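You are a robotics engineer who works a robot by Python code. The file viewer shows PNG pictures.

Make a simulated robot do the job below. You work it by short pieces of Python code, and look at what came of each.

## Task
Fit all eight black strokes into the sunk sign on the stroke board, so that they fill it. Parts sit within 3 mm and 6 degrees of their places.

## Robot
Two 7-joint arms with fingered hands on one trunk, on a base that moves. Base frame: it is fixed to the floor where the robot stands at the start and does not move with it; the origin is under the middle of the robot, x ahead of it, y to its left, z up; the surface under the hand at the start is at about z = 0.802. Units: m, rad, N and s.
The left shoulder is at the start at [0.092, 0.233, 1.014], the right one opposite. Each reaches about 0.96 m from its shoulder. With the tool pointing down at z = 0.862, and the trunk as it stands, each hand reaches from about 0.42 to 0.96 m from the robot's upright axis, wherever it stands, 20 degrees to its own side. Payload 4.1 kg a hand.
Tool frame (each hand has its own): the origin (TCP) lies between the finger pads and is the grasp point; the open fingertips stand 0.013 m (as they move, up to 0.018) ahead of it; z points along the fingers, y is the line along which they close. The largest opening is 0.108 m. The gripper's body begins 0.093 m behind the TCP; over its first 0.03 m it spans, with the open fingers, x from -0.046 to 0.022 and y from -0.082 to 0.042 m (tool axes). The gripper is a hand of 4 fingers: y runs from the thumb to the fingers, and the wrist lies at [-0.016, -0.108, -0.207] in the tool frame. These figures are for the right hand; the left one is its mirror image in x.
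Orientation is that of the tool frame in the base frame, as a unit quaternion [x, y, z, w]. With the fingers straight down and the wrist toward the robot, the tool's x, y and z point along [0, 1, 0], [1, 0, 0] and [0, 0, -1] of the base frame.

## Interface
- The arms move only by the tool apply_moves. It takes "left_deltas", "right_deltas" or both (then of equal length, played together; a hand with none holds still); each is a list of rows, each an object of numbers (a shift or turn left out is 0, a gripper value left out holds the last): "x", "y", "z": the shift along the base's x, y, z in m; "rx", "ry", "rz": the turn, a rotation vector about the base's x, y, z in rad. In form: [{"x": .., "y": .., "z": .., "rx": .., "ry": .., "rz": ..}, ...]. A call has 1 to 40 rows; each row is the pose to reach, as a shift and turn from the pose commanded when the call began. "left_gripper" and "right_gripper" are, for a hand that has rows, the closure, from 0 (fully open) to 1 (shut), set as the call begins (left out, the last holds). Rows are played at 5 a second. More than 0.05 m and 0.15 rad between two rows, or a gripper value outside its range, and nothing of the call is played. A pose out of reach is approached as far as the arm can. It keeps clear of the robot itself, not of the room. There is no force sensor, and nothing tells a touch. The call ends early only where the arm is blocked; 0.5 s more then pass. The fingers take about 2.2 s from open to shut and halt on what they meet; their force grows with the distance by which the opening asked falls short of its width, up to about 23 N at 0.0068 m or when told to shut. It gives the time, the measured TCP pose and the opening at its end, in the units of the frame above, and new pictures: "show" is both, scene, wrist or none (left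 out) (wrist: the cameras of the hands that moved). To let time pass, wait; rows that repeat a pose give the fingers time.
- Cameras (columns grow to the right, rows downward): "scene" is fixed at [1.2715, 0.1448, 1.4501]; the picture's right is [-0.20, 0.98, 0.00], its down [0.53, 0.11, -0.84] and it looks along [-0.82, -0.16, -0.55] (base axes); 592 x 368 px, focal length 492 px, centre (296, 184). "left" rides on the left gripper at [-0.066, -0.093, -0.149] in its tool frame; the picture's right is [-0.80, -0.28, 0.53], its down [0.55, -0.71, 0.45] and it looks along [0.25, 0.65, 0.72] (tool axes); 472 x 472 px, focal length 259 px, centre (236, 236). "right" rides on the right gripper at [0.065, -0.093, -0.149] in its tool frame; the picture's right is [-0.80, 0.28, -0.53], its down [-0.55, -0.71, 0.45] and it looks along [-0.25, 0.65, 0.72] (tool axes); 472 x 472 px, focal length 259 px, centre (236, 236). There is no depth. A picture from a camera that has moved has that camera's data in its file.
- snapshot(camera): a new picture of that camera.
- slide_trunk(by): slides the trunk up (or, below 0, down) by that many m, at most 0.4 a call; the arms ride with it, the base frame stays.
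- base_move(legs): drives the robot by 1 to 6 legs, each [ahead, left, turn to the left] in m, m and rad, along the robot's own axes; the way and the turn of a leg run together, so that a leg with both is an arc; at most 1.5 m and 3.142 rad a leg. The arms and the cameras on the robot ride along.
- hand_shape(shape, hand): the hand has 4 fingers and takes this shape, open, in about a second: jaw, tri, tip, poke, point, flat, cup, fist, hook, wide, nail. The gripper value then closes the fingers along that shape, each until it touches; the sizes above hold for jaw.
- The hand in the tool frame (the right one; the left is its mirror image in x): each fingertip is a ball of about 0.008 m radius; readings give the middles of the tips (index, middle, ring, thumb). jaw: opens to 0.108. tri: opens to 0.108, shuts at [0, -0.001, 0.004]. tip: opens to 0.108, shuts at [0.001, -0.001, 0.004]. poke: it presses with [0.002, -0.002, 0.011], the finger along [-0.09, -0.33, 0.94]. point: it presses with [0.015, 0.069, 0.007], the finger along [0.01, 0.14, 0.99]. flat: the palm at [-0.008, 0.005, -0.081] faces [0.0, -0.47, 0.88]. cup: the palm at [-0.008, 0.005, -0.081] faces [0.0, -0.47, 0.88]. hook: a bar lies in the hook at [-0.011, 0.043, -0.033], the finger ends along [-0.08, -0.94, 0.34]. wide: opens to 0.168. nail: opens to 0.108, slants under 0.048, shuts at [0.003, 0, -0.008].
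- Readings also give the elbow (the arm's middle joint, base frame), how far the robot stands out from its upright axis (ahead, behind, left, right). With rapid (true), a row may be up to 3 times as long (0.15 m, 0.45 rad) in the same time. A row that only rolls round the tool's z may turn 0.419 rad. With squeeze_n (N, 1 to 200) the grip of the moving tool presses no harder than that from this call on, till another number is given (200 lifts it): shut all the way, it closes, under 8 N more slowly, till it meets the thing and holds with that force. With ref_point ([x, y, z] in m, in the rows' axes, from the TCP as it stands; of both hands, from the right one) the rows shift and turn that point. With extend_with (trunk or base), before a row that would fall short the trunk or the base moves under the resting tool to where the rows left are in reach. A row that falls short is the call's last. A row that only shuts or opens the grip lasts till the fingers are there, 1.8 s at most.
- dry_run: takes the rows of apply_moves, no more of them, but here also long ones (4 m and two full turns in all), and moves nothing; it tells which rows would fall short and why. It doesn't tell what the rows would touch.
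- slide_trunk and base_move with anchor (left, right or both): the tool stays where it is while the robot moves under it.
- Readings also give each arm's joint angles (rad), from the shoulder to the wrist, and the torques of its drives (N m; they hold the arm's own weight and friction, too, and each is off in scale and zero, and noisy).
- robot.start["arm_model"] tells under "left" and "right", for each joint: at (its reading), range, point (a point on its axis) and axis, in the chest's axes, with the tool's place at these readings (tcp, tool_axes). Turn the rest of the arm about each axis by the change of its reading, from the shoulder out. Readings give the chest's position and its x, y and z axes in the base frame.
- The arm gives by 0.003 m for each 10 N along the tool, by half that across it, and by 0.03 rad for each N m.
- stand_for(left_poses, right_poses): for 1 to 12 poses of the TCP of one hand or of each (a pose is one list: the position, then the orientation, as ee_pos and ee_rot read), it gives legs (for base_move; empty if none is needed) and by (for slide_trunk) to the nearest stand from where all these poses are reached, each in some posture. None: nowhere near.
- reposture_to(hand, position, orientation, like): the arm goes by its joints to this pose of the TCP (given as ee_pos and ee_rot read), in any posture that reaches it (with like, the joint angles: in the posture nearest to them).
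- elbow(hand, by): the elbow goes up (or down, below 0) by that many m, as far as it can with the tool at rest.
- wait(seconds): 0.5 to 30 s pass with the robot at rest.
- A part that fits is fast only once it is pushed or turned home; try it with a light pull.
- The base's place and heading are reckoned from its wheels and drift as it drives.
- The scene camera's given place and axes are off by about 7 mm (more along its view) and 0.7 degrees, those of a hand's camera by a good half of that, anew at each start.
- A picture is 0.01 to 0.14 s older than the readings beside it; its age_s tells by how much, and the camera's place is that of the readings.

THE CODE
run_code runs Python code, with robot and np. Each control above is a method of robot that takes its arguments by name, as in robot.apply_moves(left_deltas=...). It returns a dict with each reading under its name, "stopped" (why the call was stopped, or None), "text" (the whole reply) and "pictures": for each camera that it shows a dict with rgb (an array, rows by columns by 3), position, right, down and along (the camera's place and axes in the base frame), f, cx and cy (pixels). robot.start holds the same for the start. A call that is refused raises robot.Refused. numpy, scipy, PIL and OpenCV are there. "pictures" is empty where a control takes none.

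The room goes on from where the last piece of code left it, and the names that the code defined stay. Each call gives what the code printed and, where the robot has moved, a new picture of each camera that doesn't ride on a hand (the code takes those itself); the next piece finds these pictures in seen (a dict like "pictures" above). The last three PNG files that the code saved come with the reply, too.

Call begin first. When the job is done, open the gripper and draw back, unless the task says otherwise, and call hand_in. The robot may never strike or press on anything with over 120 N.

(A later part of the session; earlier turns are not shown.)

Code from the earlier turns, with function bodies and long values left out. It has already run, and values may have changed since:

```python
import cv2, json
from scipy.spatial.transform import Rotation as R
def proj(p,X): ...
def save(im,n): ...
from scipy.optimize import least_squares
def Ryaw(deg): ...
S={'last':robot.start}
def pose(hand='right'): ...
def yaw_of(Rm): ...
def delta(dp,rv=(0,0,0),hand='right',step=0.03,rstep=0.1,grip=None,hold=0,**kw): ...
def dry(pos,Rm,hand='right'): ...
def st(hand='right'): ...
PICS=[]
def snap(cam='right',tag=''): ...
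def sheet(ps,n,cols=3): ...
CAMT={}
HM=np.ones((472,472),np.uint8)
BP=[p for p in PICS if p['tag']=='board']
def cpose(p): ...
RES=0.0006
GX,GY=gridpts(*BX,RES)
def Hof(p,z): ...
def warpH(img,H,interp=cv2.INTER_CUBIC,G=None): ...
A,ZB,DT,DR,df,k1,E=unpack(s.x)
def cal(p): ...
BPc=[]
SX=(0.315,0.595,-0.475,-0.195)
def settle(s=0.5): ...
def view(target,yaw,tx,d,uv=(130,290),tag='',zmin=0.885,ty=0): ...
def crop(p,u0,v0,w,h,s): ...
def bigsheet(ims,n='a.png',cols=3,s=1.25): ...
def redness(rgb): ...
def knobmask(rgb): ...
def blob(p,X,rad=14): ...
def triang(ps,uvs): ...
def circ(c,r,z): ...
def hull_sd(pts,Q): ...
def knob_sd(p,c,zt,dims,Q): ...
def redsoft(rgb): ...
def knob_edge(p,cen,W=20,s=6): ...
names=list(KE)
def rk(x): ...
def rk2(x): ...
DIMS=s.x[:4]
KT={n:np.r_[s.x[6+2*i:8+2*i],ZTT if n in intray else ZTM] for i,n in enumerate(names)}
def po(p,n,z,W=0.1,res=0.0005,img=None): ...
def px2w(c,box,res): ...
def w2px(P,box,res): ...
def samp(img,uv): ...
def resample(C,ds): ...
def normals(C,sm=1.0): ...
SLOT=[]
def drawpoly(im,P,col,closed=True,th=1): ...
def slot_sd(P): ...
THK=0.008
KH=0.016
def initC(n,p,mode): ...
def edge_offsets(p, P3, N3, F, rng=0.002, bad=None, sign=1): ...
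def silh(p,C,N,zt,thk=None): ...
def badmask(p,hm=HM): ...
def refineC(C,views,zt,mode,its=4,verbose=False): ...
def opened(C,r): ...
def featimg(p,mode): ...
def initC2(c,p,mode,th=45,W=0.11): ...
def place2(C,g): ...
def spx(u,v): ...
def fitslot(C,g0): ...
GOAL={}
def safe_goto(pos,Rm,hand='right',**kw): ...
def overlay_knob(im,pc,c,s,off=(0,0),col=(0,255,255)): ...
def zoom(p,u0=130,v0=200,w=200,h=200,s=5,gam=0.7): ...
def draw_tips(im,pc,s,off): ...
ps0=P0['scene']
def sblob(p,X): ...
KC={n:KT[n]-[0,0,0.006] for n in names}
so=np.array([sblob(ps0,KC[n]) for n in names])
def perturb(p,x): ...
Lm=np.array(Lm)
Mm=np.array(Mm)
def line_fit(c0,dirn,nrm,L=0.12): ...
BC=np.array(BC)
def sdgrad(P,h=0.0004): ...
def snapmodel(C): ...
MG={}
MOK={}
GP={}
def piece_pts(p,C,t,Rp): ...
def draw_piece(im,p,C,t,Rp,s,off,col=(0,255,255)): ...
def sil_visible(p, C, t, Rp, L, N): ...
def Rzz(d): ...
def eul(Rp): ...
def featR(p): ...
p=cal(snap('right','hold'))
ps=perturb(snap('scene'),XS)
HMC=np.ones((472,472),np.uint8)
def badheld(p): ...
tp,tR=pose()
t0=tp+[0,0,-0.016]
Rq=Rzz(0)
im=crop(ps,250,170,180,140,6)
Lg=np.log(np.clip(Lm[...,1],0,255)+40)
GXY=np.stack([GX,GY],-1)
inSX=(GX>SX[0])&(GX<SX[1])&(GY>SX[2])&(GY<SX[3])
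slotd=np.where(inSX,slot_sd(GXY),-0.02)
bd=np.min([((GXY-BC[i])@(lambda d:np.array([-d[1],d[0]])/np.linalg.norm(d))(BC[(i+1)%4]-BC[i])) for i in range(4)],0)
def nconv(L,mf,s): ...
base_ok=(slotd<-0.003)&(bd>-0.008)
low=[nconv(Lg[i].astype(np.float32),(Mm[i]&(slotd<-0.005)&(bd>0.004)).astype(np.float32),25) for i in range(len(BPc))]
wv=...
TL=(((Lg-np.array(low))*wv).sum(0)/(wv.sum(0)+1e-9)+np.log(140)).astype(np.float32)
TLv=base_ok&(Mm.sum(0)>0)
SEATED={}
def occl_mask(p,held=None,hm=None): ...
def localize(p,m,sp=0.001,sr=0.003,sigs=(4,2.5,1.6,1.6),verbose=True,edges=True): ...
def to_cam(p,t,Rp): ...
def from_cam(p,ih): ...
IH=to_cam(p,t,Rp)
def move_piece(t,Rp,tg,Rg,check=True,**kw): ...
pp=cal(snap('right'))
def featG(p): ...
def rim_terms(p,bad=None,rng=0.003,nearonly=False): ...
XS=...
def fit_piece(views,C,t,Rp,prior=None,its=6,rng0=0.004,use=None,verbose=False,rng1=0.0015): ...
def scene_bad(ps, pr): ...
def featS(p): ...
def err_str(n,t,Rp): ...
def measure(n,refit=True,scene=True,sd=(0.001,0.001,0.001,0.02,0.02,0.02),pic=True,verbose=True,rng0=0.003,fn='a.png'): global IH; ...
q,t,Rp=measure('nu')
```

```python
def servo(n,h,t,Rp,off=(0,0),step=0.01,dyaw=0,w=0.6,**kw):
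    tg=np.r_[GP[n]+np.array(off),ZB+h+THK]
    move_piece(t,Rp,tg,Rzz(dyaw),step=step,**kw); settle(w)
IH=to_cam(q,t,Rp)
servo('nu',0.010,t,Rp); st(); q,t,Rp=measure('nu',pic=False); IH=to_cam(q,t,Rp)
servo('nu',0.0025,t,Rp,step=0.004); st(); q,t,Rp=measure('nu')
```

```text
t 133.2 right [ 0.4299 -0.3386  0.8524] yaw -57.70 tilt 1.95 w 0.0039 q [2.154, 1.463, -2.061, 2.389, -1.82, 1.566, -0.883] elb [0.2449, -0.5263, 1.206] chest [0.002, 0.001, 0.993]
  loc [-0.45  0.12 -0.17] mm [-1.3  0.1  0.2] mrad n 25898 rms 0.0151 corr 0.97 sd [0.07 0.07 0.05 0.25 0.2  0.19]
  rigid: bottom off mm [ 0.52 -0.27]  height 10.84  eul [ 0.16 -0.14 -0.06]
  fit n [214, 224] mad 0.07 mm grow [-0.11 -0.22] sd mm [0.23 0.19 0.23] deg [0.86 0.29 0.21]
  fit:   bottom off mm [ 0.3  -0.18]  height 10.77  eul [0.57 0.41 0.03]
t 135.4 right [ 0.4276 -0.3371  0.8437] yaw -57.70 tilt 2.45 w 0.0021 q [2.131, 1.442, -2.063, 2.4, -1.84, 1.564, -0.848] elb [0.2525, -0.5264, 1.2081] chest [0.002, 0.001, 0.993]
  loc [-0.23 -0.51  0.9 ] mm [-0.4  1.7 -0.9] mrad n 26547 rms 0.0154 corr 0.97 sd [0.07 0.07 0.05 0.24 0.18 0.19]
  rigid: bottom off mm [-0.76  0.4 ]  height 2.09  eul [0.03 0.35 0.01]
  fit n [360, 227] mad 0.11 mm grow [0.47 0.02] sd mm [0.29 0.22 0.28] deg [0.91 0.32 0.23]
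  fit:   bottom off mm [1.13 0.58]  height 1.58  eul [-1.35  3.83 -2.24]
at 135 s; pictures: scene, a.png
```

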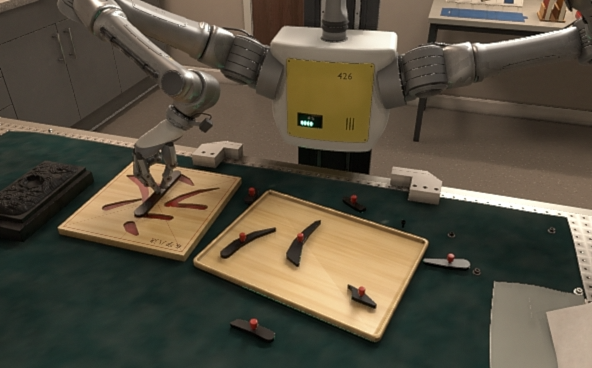

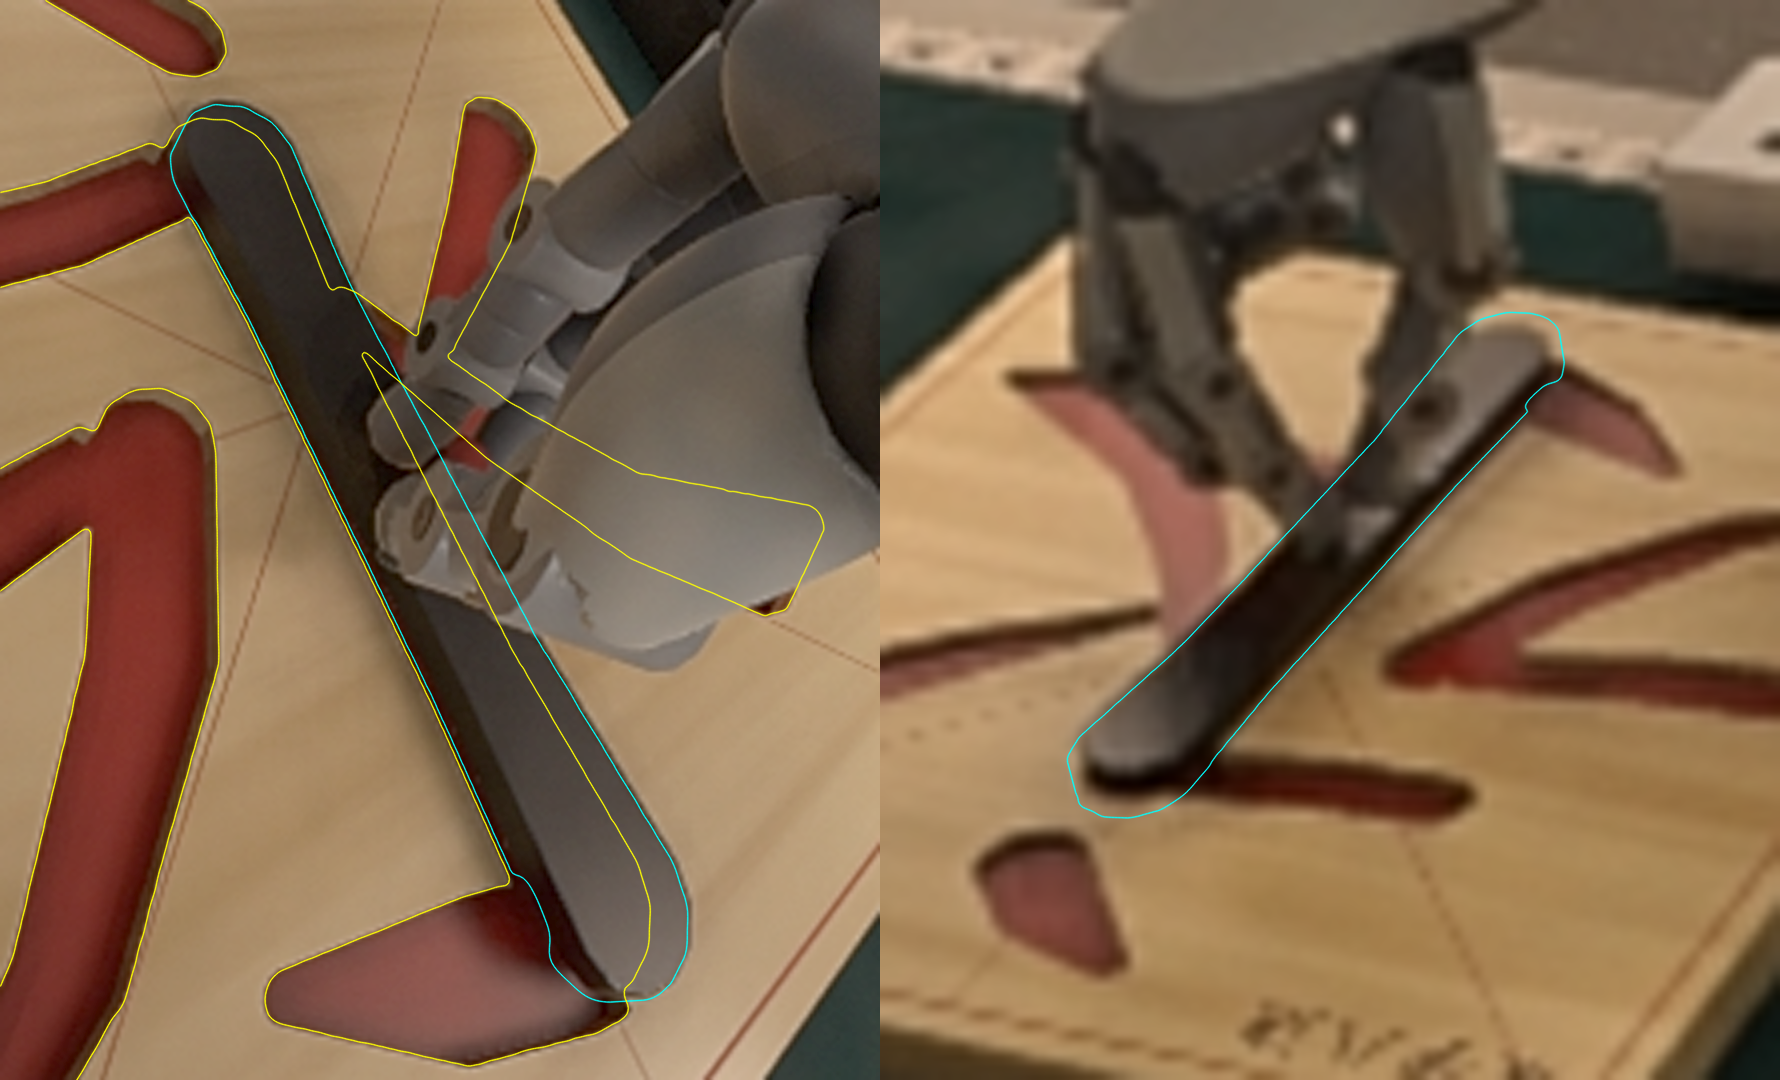

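```python
mp=[p for p in PICS if p['tag']=='m_nu']; print([p['i'] for p in mp])
p=cal(mp[1]); ps=perturb(PICS[mp[1]['i']+1],XS); t,Rp=from_cam(p,IH); q=localize(p,occl_mask(p,(MG['nu'],t,Rp))); t,Rp=from_cam(q,IH); print(err_str('nu',t,Rp))
t,Rp,_=fit_piece([(q,featR(q),badheld(q),1),(ps,featS(ps),scene_bad(ps,q),0.5)],MG['nu'],t,Rp,prior=(t,Rp,[0.001]*3+[0.02]*3),use=MOK['nu'],verbose=True,rng0=0.002); print(err_str('nu',t,Rp))
IH=to_cam(q,t,Rp)
def slipcheck(n,q,t,Rp):
    L,N,f=piece_pts(q,MG[n],t,Rp); P=L@Rp.T+t
    off,g=edge_offsets(q,P,N@Rp.T,featR(q),0.002,badheld(q)); ok=(~f)&(g>0)&MOK[n]; ok&=g>0.4*np.percentile(g[ok],75)
    ax=np.linalg.svd(MG[n]-MG[n].mean(0))[2][0]; s_=MG[n]@ax; out=[]
    for a,b in [(-1,-0.05),(-0.05,0),(0,0.05),(0.05,1)]:
        k=ok&(s_>a)&(s_<=b); out.append('%.2f(%d)'%(1000*np.median(off[k]),k.sum()) if k.sum()>3 else '-')
    print('  far-edge offsets',out)
def rigid(n,pic=False,verbose=False,slip=True):
    q,t,Rp=measure(n,refit=False,scene=pic,pic=pic,verbose=verbose); print('  rigid:',err_str(n,t,Rp))
    if slip: slipcheck(n,q,t,Rp)
    return q,t,Rp
q,t,Rp=rigid('nu')
for k in range(3):
    servo('nu',0.002,t,Rp,check=False); q,t,Rp=rigid('nu')
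```

```text
[42, 43, 45, 47]
  loc [-0.75  0.48  0.58] mm [-0.4  0.5 -1.3] mrad n 23377 rms 0.0121 corr 0.98 sd [0.09 0.09 0.06 0.29 0.24 0.18]
bottom off mm [-2.23 -0.1 ]  height 57.23  eul [0.65 0.33 0.56]
  fit n [339, 232] mad 0.04 mm grow [-0.09 -0.35] sd mm [0.21 0.27 0.38] deg [0.9  0.27 0.18]
bottom off mm [-2.02 -0.1 ]  height 57.40  eul [ 0.77 -0.21  0.42]
  rigid: bottom off mm [-0.55  0.41]  height 2.26  eul [ 0.15 -0.19 -0.12]
  far-edge offsets ['-1.07(82)', '-0.78(8)', '0.70(15)', '1.13(72)']
  rigid: bottom off mm [0.55 0.  ]  height 2.67  eul [ 0.15 -0.19 -0.12]
  far-edge offsets ['-1.39(69)', '-1.01(8)', '0.75(15)', '1.34(70)']
  rigid: bottom off mm [ 0.65 -0.48]  height 1.39  eul [-0.16 -0.17  0.15]
  far-edge offsets ['-1.74(17)', '-', '-0.10(15)', '0.54(72)']
  rigid: bottom off mm [-0.4 -0.2]  height 1.84  eul [-0.16 -0.17  0.17]
  far-edge offsets ['-0.95(82)', '-0.77(8)', '-0.36(15)', '-0.16(72)']
at 139 s; pictures: scene
```

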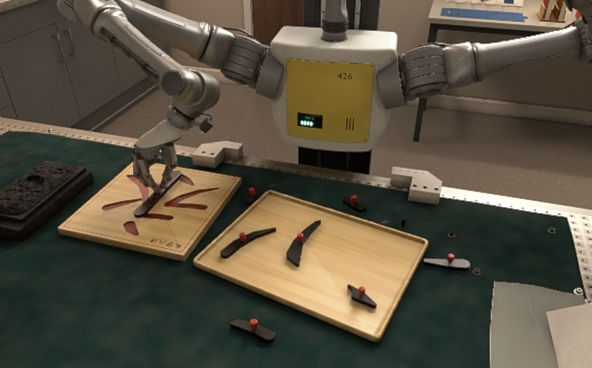

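```python
mp=[p for p in PICS if p['tag']=='m_nu']; print([(p['i'],p['tips']) for p in mp])
sheet([zoom(p,150,180,160,250,3) for p in [mp[1],mp[2],mp[3],mp[-1]]],'b.png',4)
q,t,Rp=rigid('nu',pic=True)
```

```text
[(42, [[0.0095, 0.0059, 0.0046], [-0.0096, 0.01, 0.0041], [-0.0267, -0.0051, -0.0713], [0.0006, -0.0102, 0.0023]]), (43, [[0.0095, 0.0059, 0.0046], [-0.0096, 0.01, 0.0041], [-0.0267, -0.0051, -0.0713], [0.0006, -0.0102, 0.0023]]), (45, [[0.0095, 0.0059, 0.0046], [-0.0096, 0.01, 0.0041], [-0.0267, -0.0051, -0.0713], [0.0006, -0.0102, 0.0023]]), (47, [[0.0095, 0.0059, 0.0046], [-0.0096, 0.01, 0.0041], [-0.0267, -0.0051, -0.0713], [0.0006, -0.0102, 0.0023]]), (49, [[0.0095, 0.0059, 0.0046], [-0.0096, 0.01, 0.0041], [-0.0267, -0.0051, -0.0713], [0.0006, -0.0102, 0.0023]]), (50, [[0.0095, 0.0059, 0.0046], [-0.0096, 0.01, 0.0041], [-0.0267, -0.0051, -0.0713], [0.0006, -0.0102, 0.0023]]), (51, [[0.0098, 0.0049, 0.0054], [-0.0093, 0.0106, 0.0052], [-0.0267, -0.0051, -0.0713], [0.0006, -0.0102, 0.0023]]), (52, [[0.0098, 0.0049, 0.0054], [-0.0102, 0.0098, 0.0042], [-0.0267, -0.0051, -0.0713], [0.0006, -0.0102, 0.0023]])]
  rigid: bottom off mm [-0.4 -0.2]  height 1.83  eul [-0.17 -0.18  0.18]
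  far-edge offsets ['-0.94(82)', '-0.77(8)', '-0.37(15)', '-0.16(72)']
at 139 s; pictures: b.png, a.png
```

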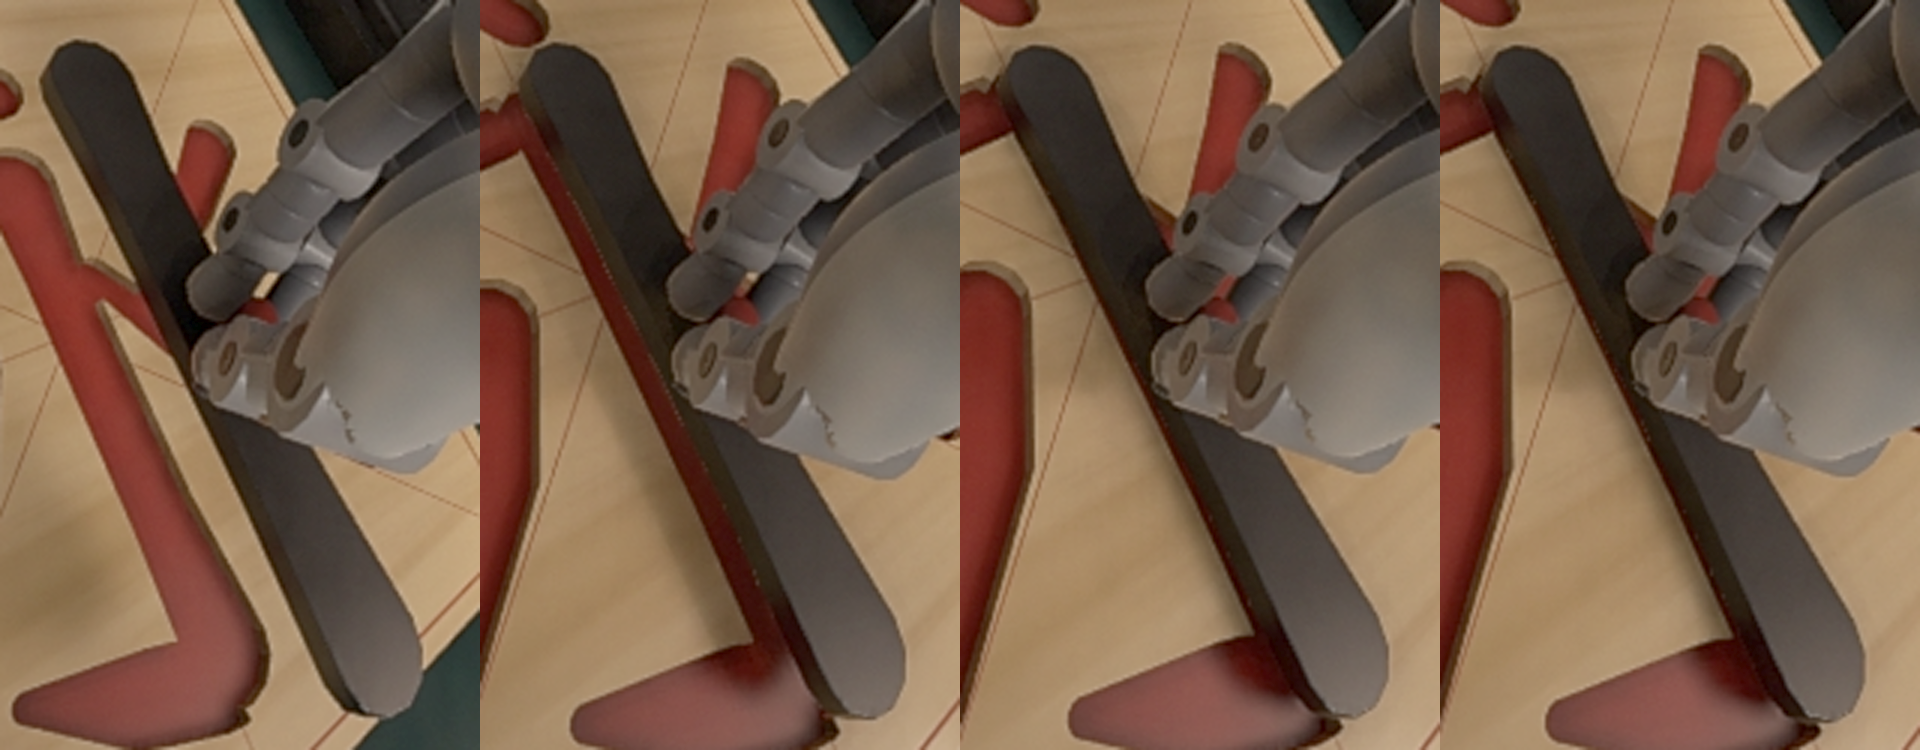

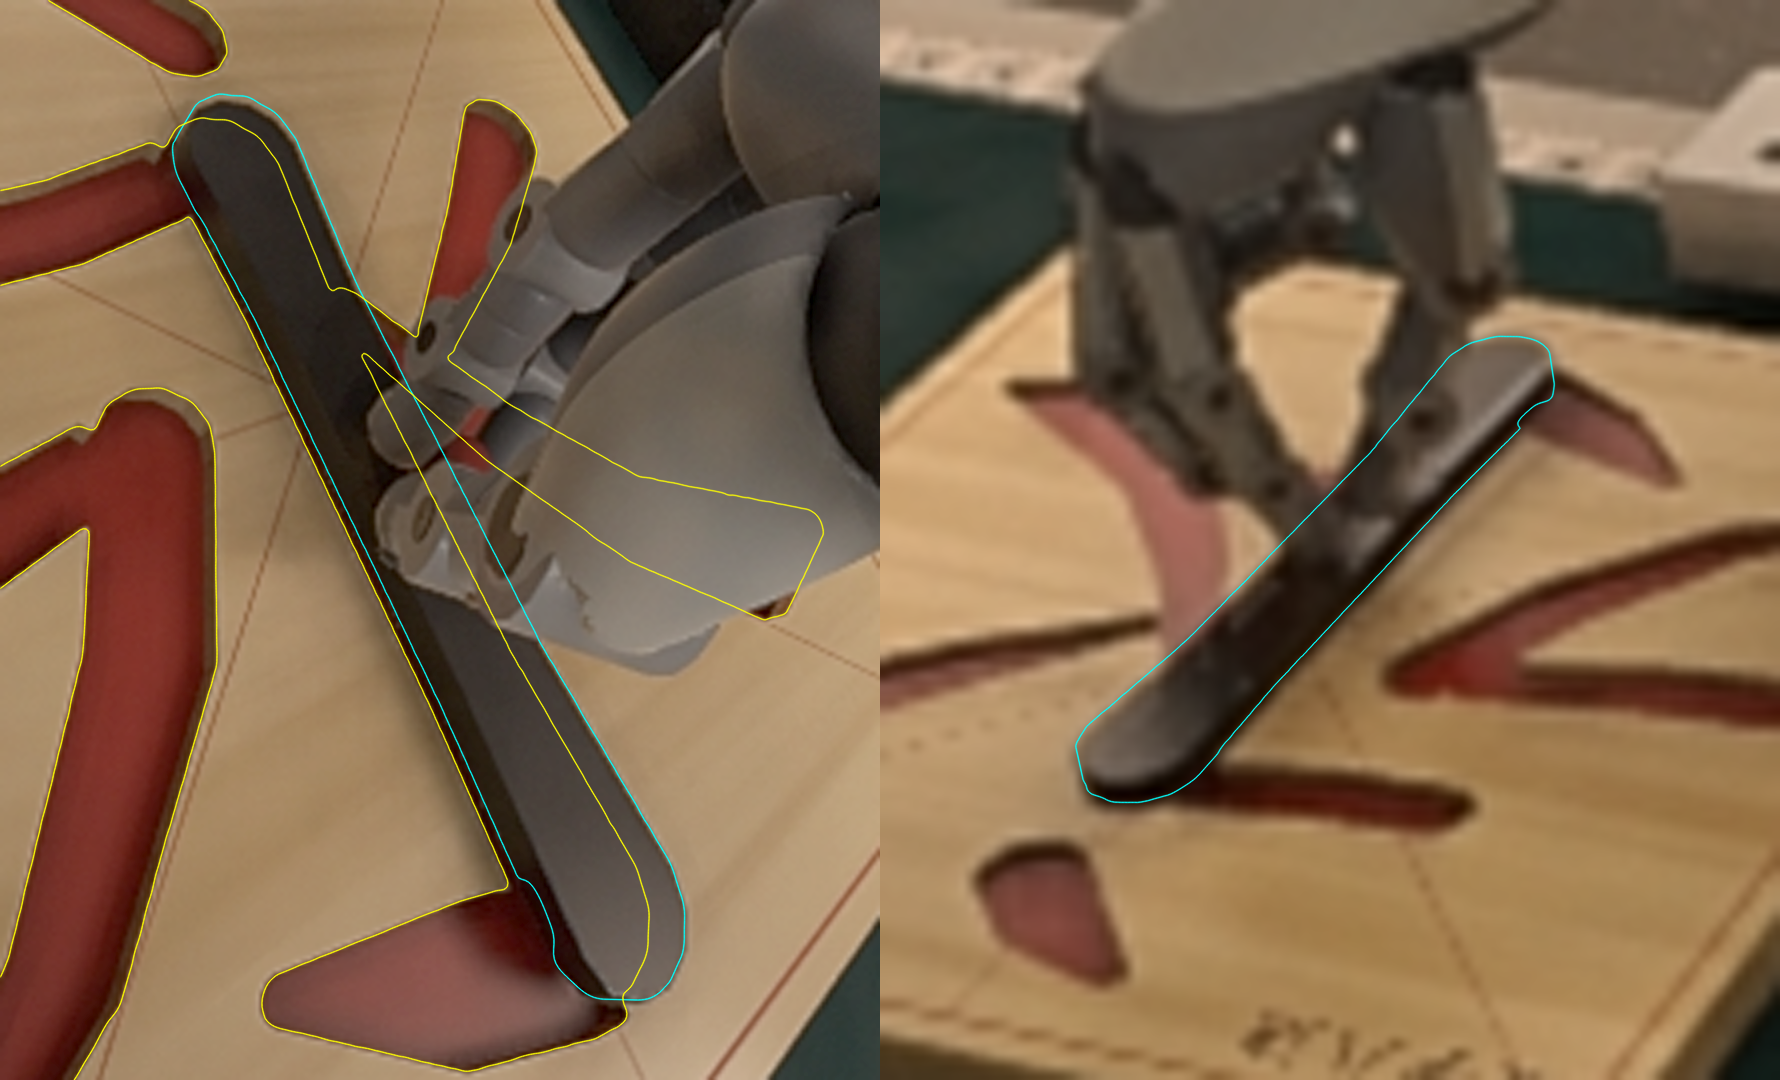

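```python
delta([0.0002,0.0001,-0.0035],step=0.001); settle(); st()
q,t,Rp=rigid('nu',pic=True); print(S['last']['right_fingertips']); save(zoom(q,150,180,160,250,5),'b.png')
```

```text
t 141.6 right [ 0.4295 -0.3374  0.84  ] yaw -57.48 tilt 2.52 w 0.0025 q [2.121, 1.433, -2.065, 2.402, -1.852, 1.564, -0.843] elb [0.2561, -0.5242, 1.207] chest [0.002, 0.001, 0.993]
  rigid: bottom off mm [-0.22  0.25]  height -1.10  eul [-0.17 -0.16  0.17]
  far-edge offsets ['-1.34(55)', '-1.07(8)', '0.11(15)', '0.58(72)']
[[0.0098, 0.0049, 0.0054], [-0.0102, 0.0098, 0.0042], [-0.0267, -0.0051, -0.0713], [0.0006, -0.0102, 0.0023]]
at 142 s; pictures: scene, a.png, b.png
```

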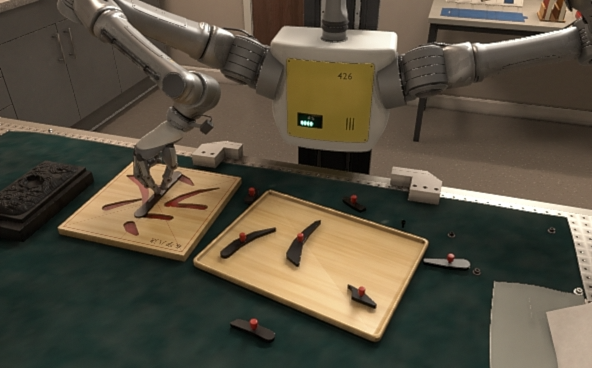

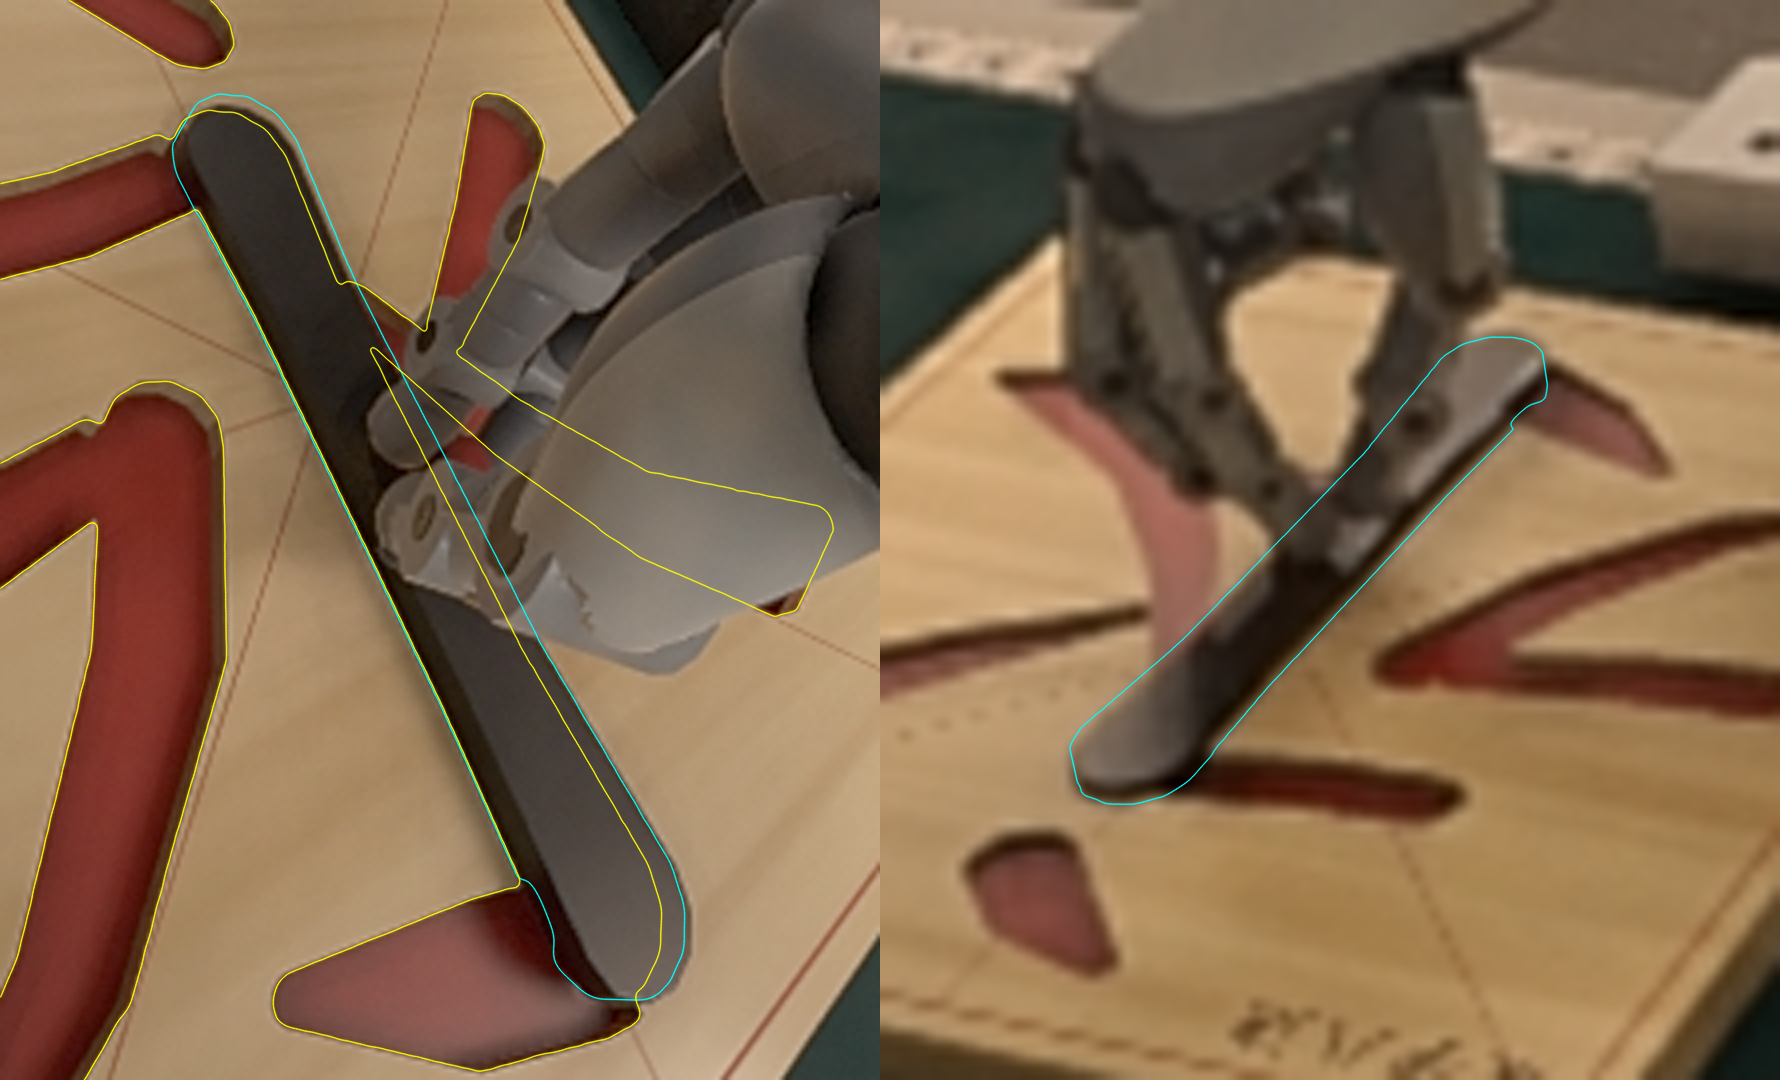

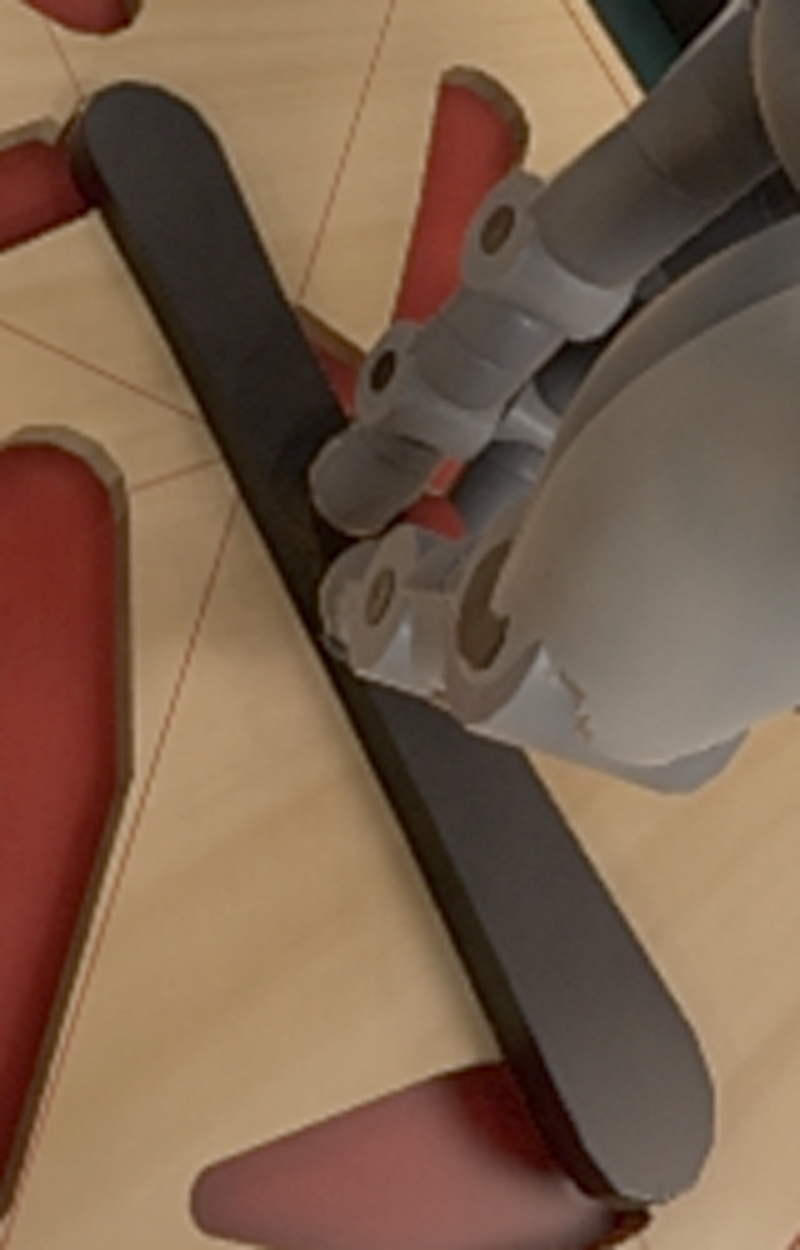

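```python
delta([0.0,0.0,-0.0028],step=0.001); settle(); st()
q,t,Rp=rigid('nu',pic=True); print(S['last']['right_fingertips']); save(zoom(q,150,180,160,250,5),'b.png')
```

```text
t 143.7 right [ 0.428  -0.3382  0.837 ] yaw -57.48 tilt 2.52 w 0.003 q [2.112, 1.429, -2.065, 2.403, -1.859, 1.56, -0.834] elb [0.2582, -0.5263, 1.201] chest [0.002, 0.001, 0.993]
  rigid: bottom off mm [-0.31  0.14]  height -4.32  eul [-0.18 -0.16  0.17]
  far-edge offsets ['-0.21(82)', '-0.14(8)', '-0.26(15)', '-0.21(72)']
[[0.0102, 0.0054, 0.0045], [-0.0102, 0.0098, 0.0042], [-0.0267, -0.0051, -0.0713], [0.0006, -0.0102, 0.0023]]
at 144 s; pictures: scene, a.png, b.png
```

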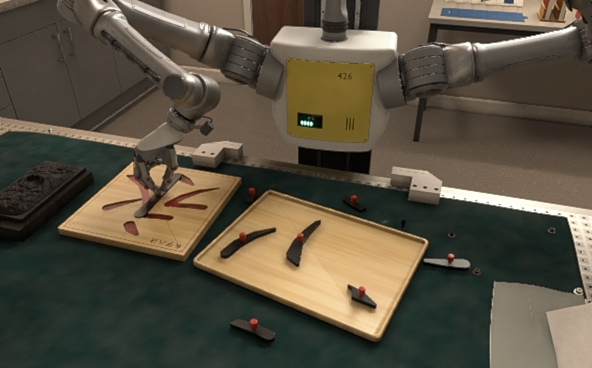

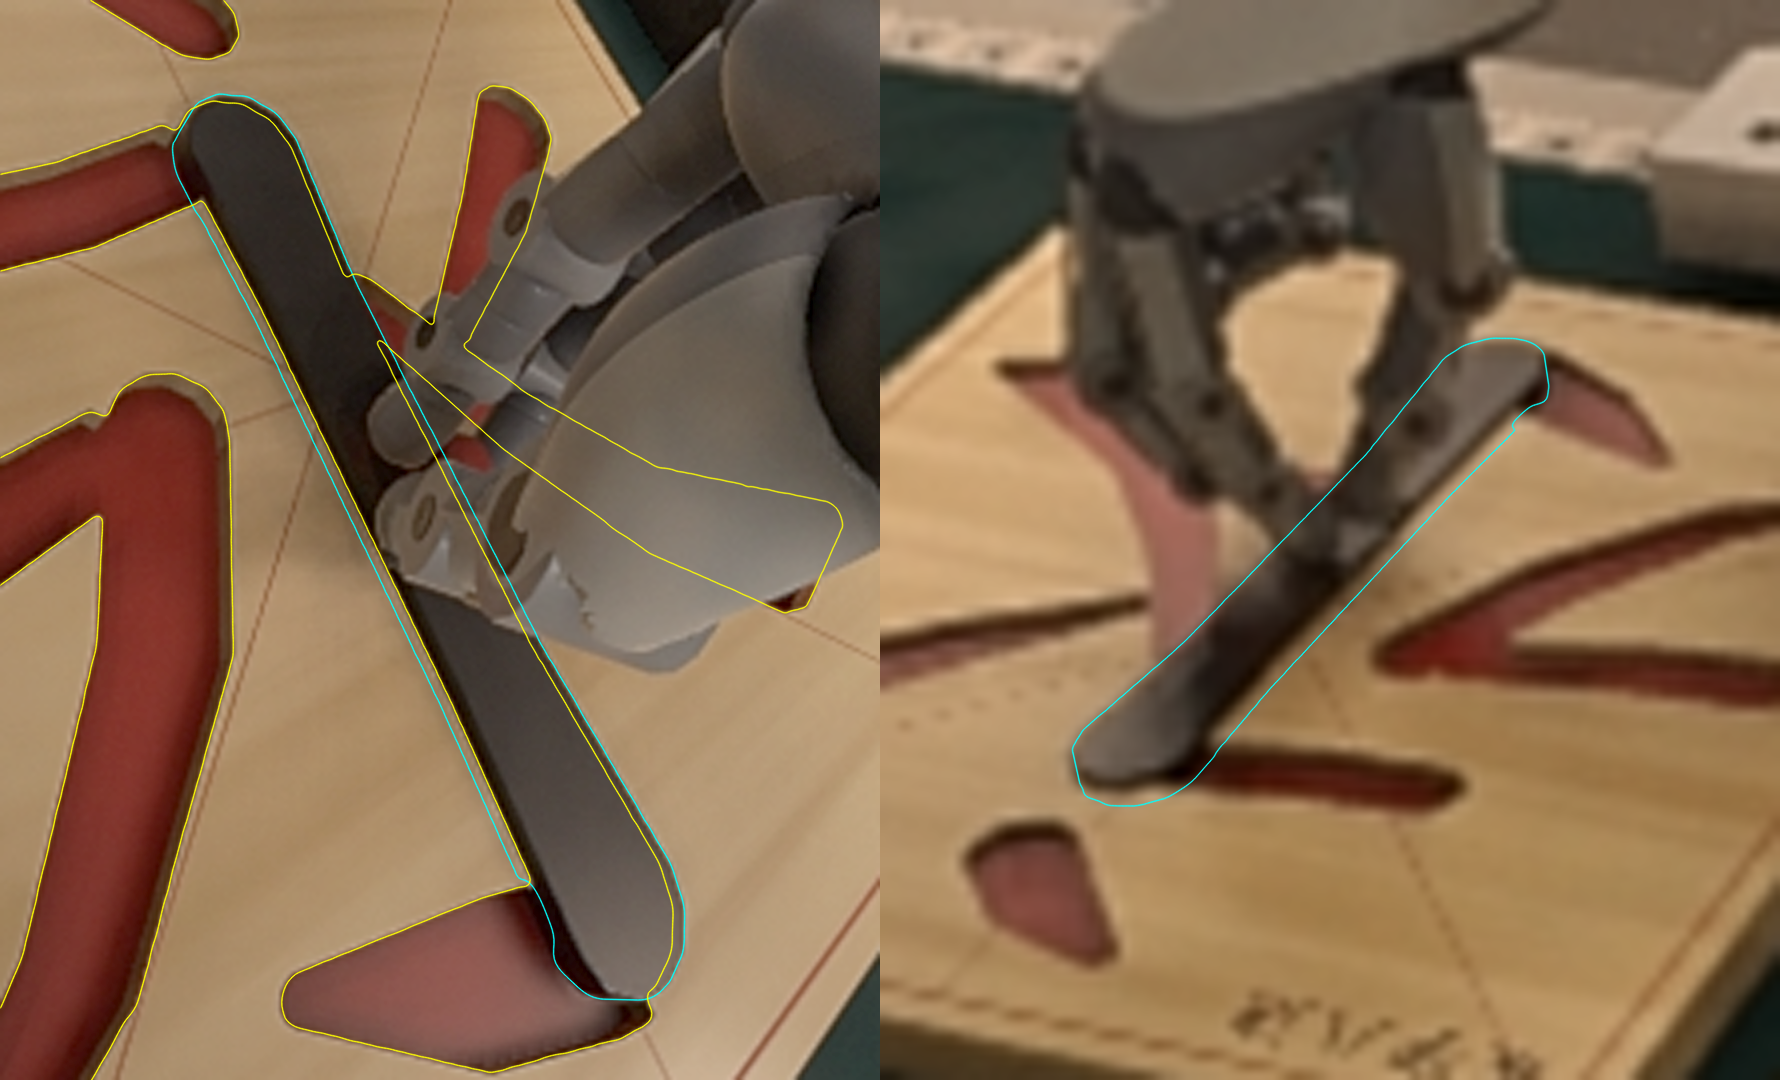

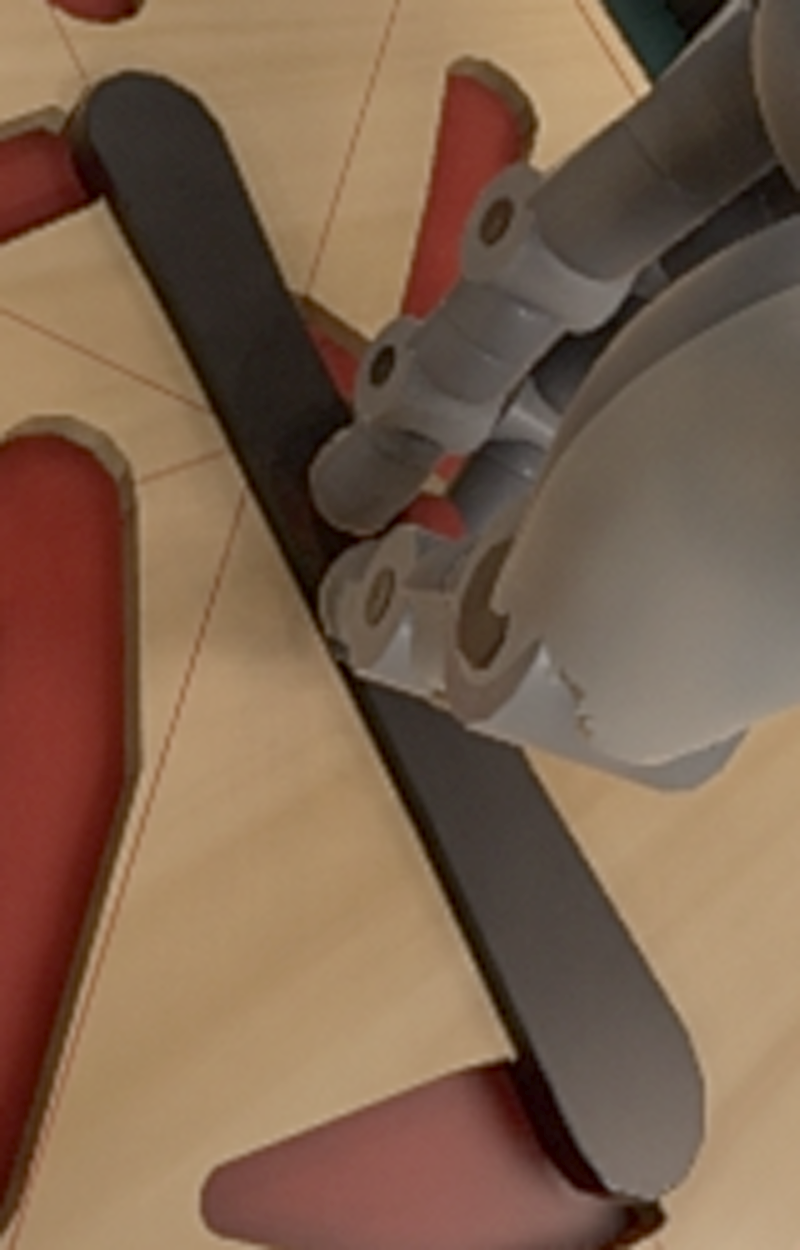

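```python
delta([0,0,-0.001]); settle(); q,t,Rp=rigid('nu')
delta([0,0,0],grip=0.76,hold=3); st()
delta([0,0,0.03],step=0.008); settle()
SEATED['nu']=True
def seatcheck(ns,q,fn='a.png',s=4):
    out={}
    for n in ns:
        X=np.r_[GP[n],ZB+0.003+0.011]; b=blob(q,X,rad=10)
    uv=proj(q,np.array([np.r_[c,ZB] for n in ns for c in MG[n]+GP[n]])); u0,v0=np.maximum(uv.min(0).astype(int)-20,0); u1,v1=np.minimum(uv.max(0).astype(int)+20,472)
    im=zoom(q,u0,v0,u1-u0,v1-v0,s); i2=im.copy()
    for n in ns:
        drawpoly(i2,(proj(q,np.c_[MG[n]+GP[n],np.full(len(MG[n]),ZB+0.003)])-(u0,v0))*s-0.5,(0,255,255)); overlay_knob(i2,q,np.r_[GP[n],ZB+0.019],s,(u0,v0))
    save(np.hstack([im,i2]),fn)
delta([0,0,0.04],grip=0.85)
p=cal(view(np.r_[GP['nu'],0.82],-60,0,0.27,tag='chk')); q=localize(p,occl_mask(p,hm=HM)); seatcheck(['nu'],q)
```

```text
rigid: bottom off mm [-0.29  0.6 ]  height -4.72  eul [-0.2  -0.18  0.17]
  far-edge offsets ['-0.46(82)', '-0.31(8)', '0.03(15)', '0.25(72)']
t 146.9 right [ 0.4283 -0.3376  0.837 ] yaw -57.48 tilt 2.52 w 0.0265 q [2.11, 1.428, -2.065, 2.403, -1.861, 1.56, -0.833] elb [0.2597, -0.525, 1.2053] chest [0.002, 0.001, 0.993]
t 151.2 right [ 0.3786 -0.3639  0.9237] yaw -59.98 tilt 0.32 w 0.0157 q [2.34, 1.714, -1.986, 2.419, -1.646, 1.759, -1.112] elb [0.1597, -0.5716, 1.1885] chest [0.0014, 0.0006, 0.9918]
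  loc [ 0.61 -0.47 -0.6 ] mm [ 0.1 -0.9  0.7] mrad n 26597 rms 0.0090 corr 0.99 sd [0.12 0.12 0.07 0.36 0.37 0.2 ]
at 151 s; pictures: scene, a.png
```

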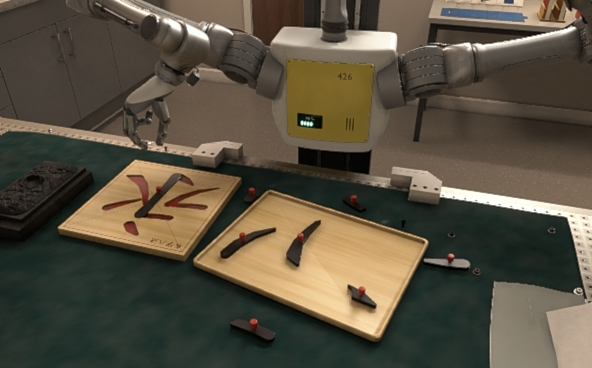

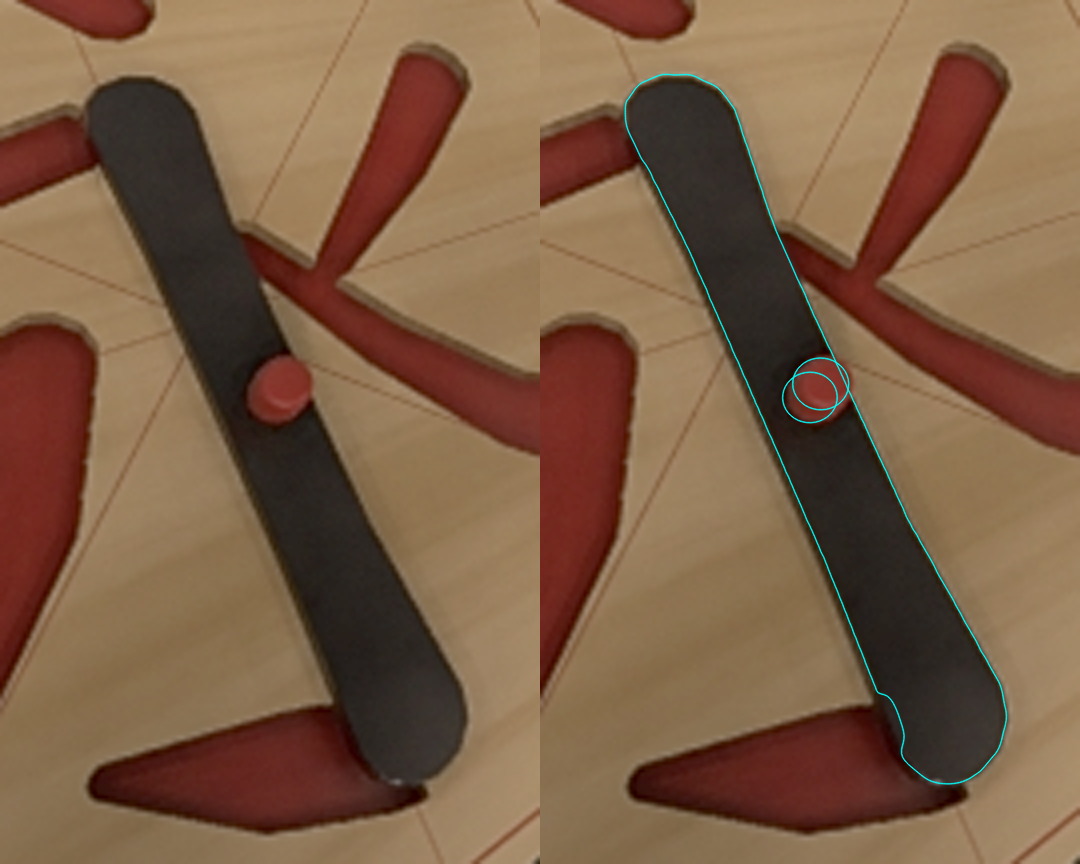

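```python
UP=np.array([0.03,0.08,-1]); UP/=np.linalg.norm(UP)
RT=R.align_vectors([[0,0,-1]],[UP])[0].as_matrix()
def Rgrip(yaw): return Ryaw(yaw)@RT
print(Rgrip(0)@UP)
STATE={n:dict(k=KT[n].copy(),th=-GOAL[n][2]) for n in names}
GRIP_PT=np.array([0.0,-0.0003,0.0035])
def knob_fit(pc,k,sdz=0.0003):
    uv=proj(pc,k-[0,0,0.005]); Q=knob_edge(pc,uv,W=16)
    f=lambda x:np.r_[knob_sd(pc,k+x/1000,k[2]+x[2]/1000,DIMS,Q)/0.3*np.sqrt(20/len(Q)),x[2]/(sdz*1000)]
    s=least_squares(f,np.zeros(3),loss='cauchy',jac=lambda x:np.stack([(f(x+d)-f(x-d))/0.1 for d in np.eye(3)*0.05],1))
    return k+s.x/1000,np.median(np.abs(knob_sd(pc,k+s.x/1000,k[2]+s.x[2]/1000,DIMS,Q)))
def travel(pos,Rm,zs=0.90,**kw):
    tp,tR=pose()
    if tp[2]<zs-0.005: delta([0,0,zs-tp[2]],step=0.02)
    tp,tR=pose(); y0,y1=yaw_of(tR),yaw_of(Rm)
    if y0>100:y0-=360
    if y1>100:y1-=360
    if abs(y1-y0)>120: safe_goto(np.r_[(tp[:2]+pos[:2])/2,max(zs,tp[2])],Ryaw((y0+y1)/2),step=0.025,rstep=0.09)
    safe_goto(np.r_[pos[:2],max(zs,pos[2])],Rm,step=0.025,rstep=0.09,**kw)
def approach(n,yaw):
    k=STATE[n]['k']; Rg=Rgrip(yaw); tcp=k-[0,0,0.0045]-Rg@GRIP_PT
    travel(tcp,Rg,grip=0.73)
    safe_goto(tcp+[0,0,0.02],Rg,step=0.012); settle()
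    pc=cal(snap('right','pre')); k2,r_=knob_fit(pc,k); print('knob shift',np.round((k2-k)*1000,2),'res',round(r_,2))
    assert np.linalg.norm(k2-k)<0.005
    tc,Rc=cpose(pc); Rt_now=Rc@R.from_rotvec(-DR).as_matrix()@CAMT['right'][1].T; tp_now=tc-Rc@DT-Rt_now@CAMT['right'][0]
    tcp=np.r_[k2[:2],k[2]]-[0,0,0.0045]-Rg@GRIP_PT
    delta(tcp-tp_now,R.from_matrix(Rg@Rt_now.T).as_rotvec(),step=0.006); settle(); st()
    pc=cal(snap('right','pre')); k3,r_=knob_fit(pc,k); tc,Rc=cpose(pc); Rt_now=Rc@R.from_rotvec(-DR).as_matrix()@CAMT['right'][1].T; tp_now=tc-Rc@DT-Rt_now@CAMT['right'][0]
    e=k3-[0,0,0.0045]-Rt_now@GRIP_PT-tp_now; print('residual',np.round(e*1000,2),'res',round(r_,2))
    im=zoom(pc,130,180,200,240,3); overlay_knob(im,pc,k3,3,(130,180)); S['im0']=im; S['k3']=k3
    return e
def close_lift(n,e,sq=8,lift=0.03):
    global IH
    if np.linalg.norm(e)>0.0007: delta(e*0.8)
    delta([0,0,0],grip=1.0,squeeze_n=sq,hold=3); settle()
    p1=cal(snap('right','closed')); IH=to_cam(p1,S['k3']-[0,0,KH],Rzz(STATE[n]['th']))
    delta([0,0,lift],step=0.006); settle(); st(); print(S['last']['right_fingertips'])
    p2=cal(snap('right','lifted')); S['p1']=p1; S['p2']=p2
    sheet([S['im0'],zoom(p1,130,180,200,240,3),zoom(p2,130,180,200,240,3)],'b.png')
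def hold_fit(n,loc=False,scene=True,rng0=0.006,its=10,sd=(0.002,0.002,0.001,0.05,0.05,0.1),fn='a.png',ws=0.4,use=None):
    global IH
    q=cal(snap('right','hold_'+n)); t,Rp=from_cam(q,IH)
    if loc: q=localize(q,occl_mask(q,(MG[n],t,Rp))); t,Rp=from_cam(q,IH)
    ps=perturb(snap('scene'),XS); t0,R0_=t.copy(),Rp.copy(); use=MOK[n] if use is None else use
    t,Rp,_=fit_piece([(q,featR(q),badheld(q),1)],MG[n],t,Rp,prior=(t0,R0_,sd),its=its,rng0=rng0,use=use,verbose=True); print('  wrist:',err_str(n,t,Rp))
    if scene:
        t,Rp,_=fit_piece([(q,featR(q),badheld(q),1),(ps,featS(ps),scene_bad(ps,q),ws)],MG[n],t,Rp,prior=(t0,R0_,sd),its=4,rng0=0.002,use=use,verbose=True); print('  both: ',err_str(n,t,Rp))
    print('  change mm',np.round((t-t0)*1000,2),'deg',np.round(np.degrees(R.from_matrix(Rp@R0_.T).as_rotvec()),2),' knob in tool',np.round(q['tR'].T@(t+Rp[:,2]*0.0115-q['tp'])*1000,1),'up',q['tR'].T@Rp[:,2])
    IH=to_cam(q,t,Rp)
    im=zoom(q,100,180,220,270,4); draw_piece(im,q,MG[n],t,Rp,4,(100,180))
    u,v=np.round(proj(ps,t)).astype(int); o=(max(u-45,0),min(v-54,260)); i2=crop(ps,o[0],o[1],90,108,10); draw_piece(i2,ps,MG[n],t,Rp,10,o); save(np.hstack([im,i2]),fn)
    return q,t,Rp
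e=approach('lue',-81); save(S['im0'],'a.png')
```

```text
[0. 0. 1.]
knob shift [ -2.13  -9.56 -12.41] res 0.23
Traceback (most recent call last):
  File "code43", line 55, in <module>
    e=approach('lue',-81); save(S['im0'],'a.png')
  File "code43", line 26, in approach
    assert np.linalg.norm(k2-k)<0.005
           ^^^^^^^^^^^^^^^^^^^^^^^^^^
AssertionError
at 157 s; pictures: scene
```

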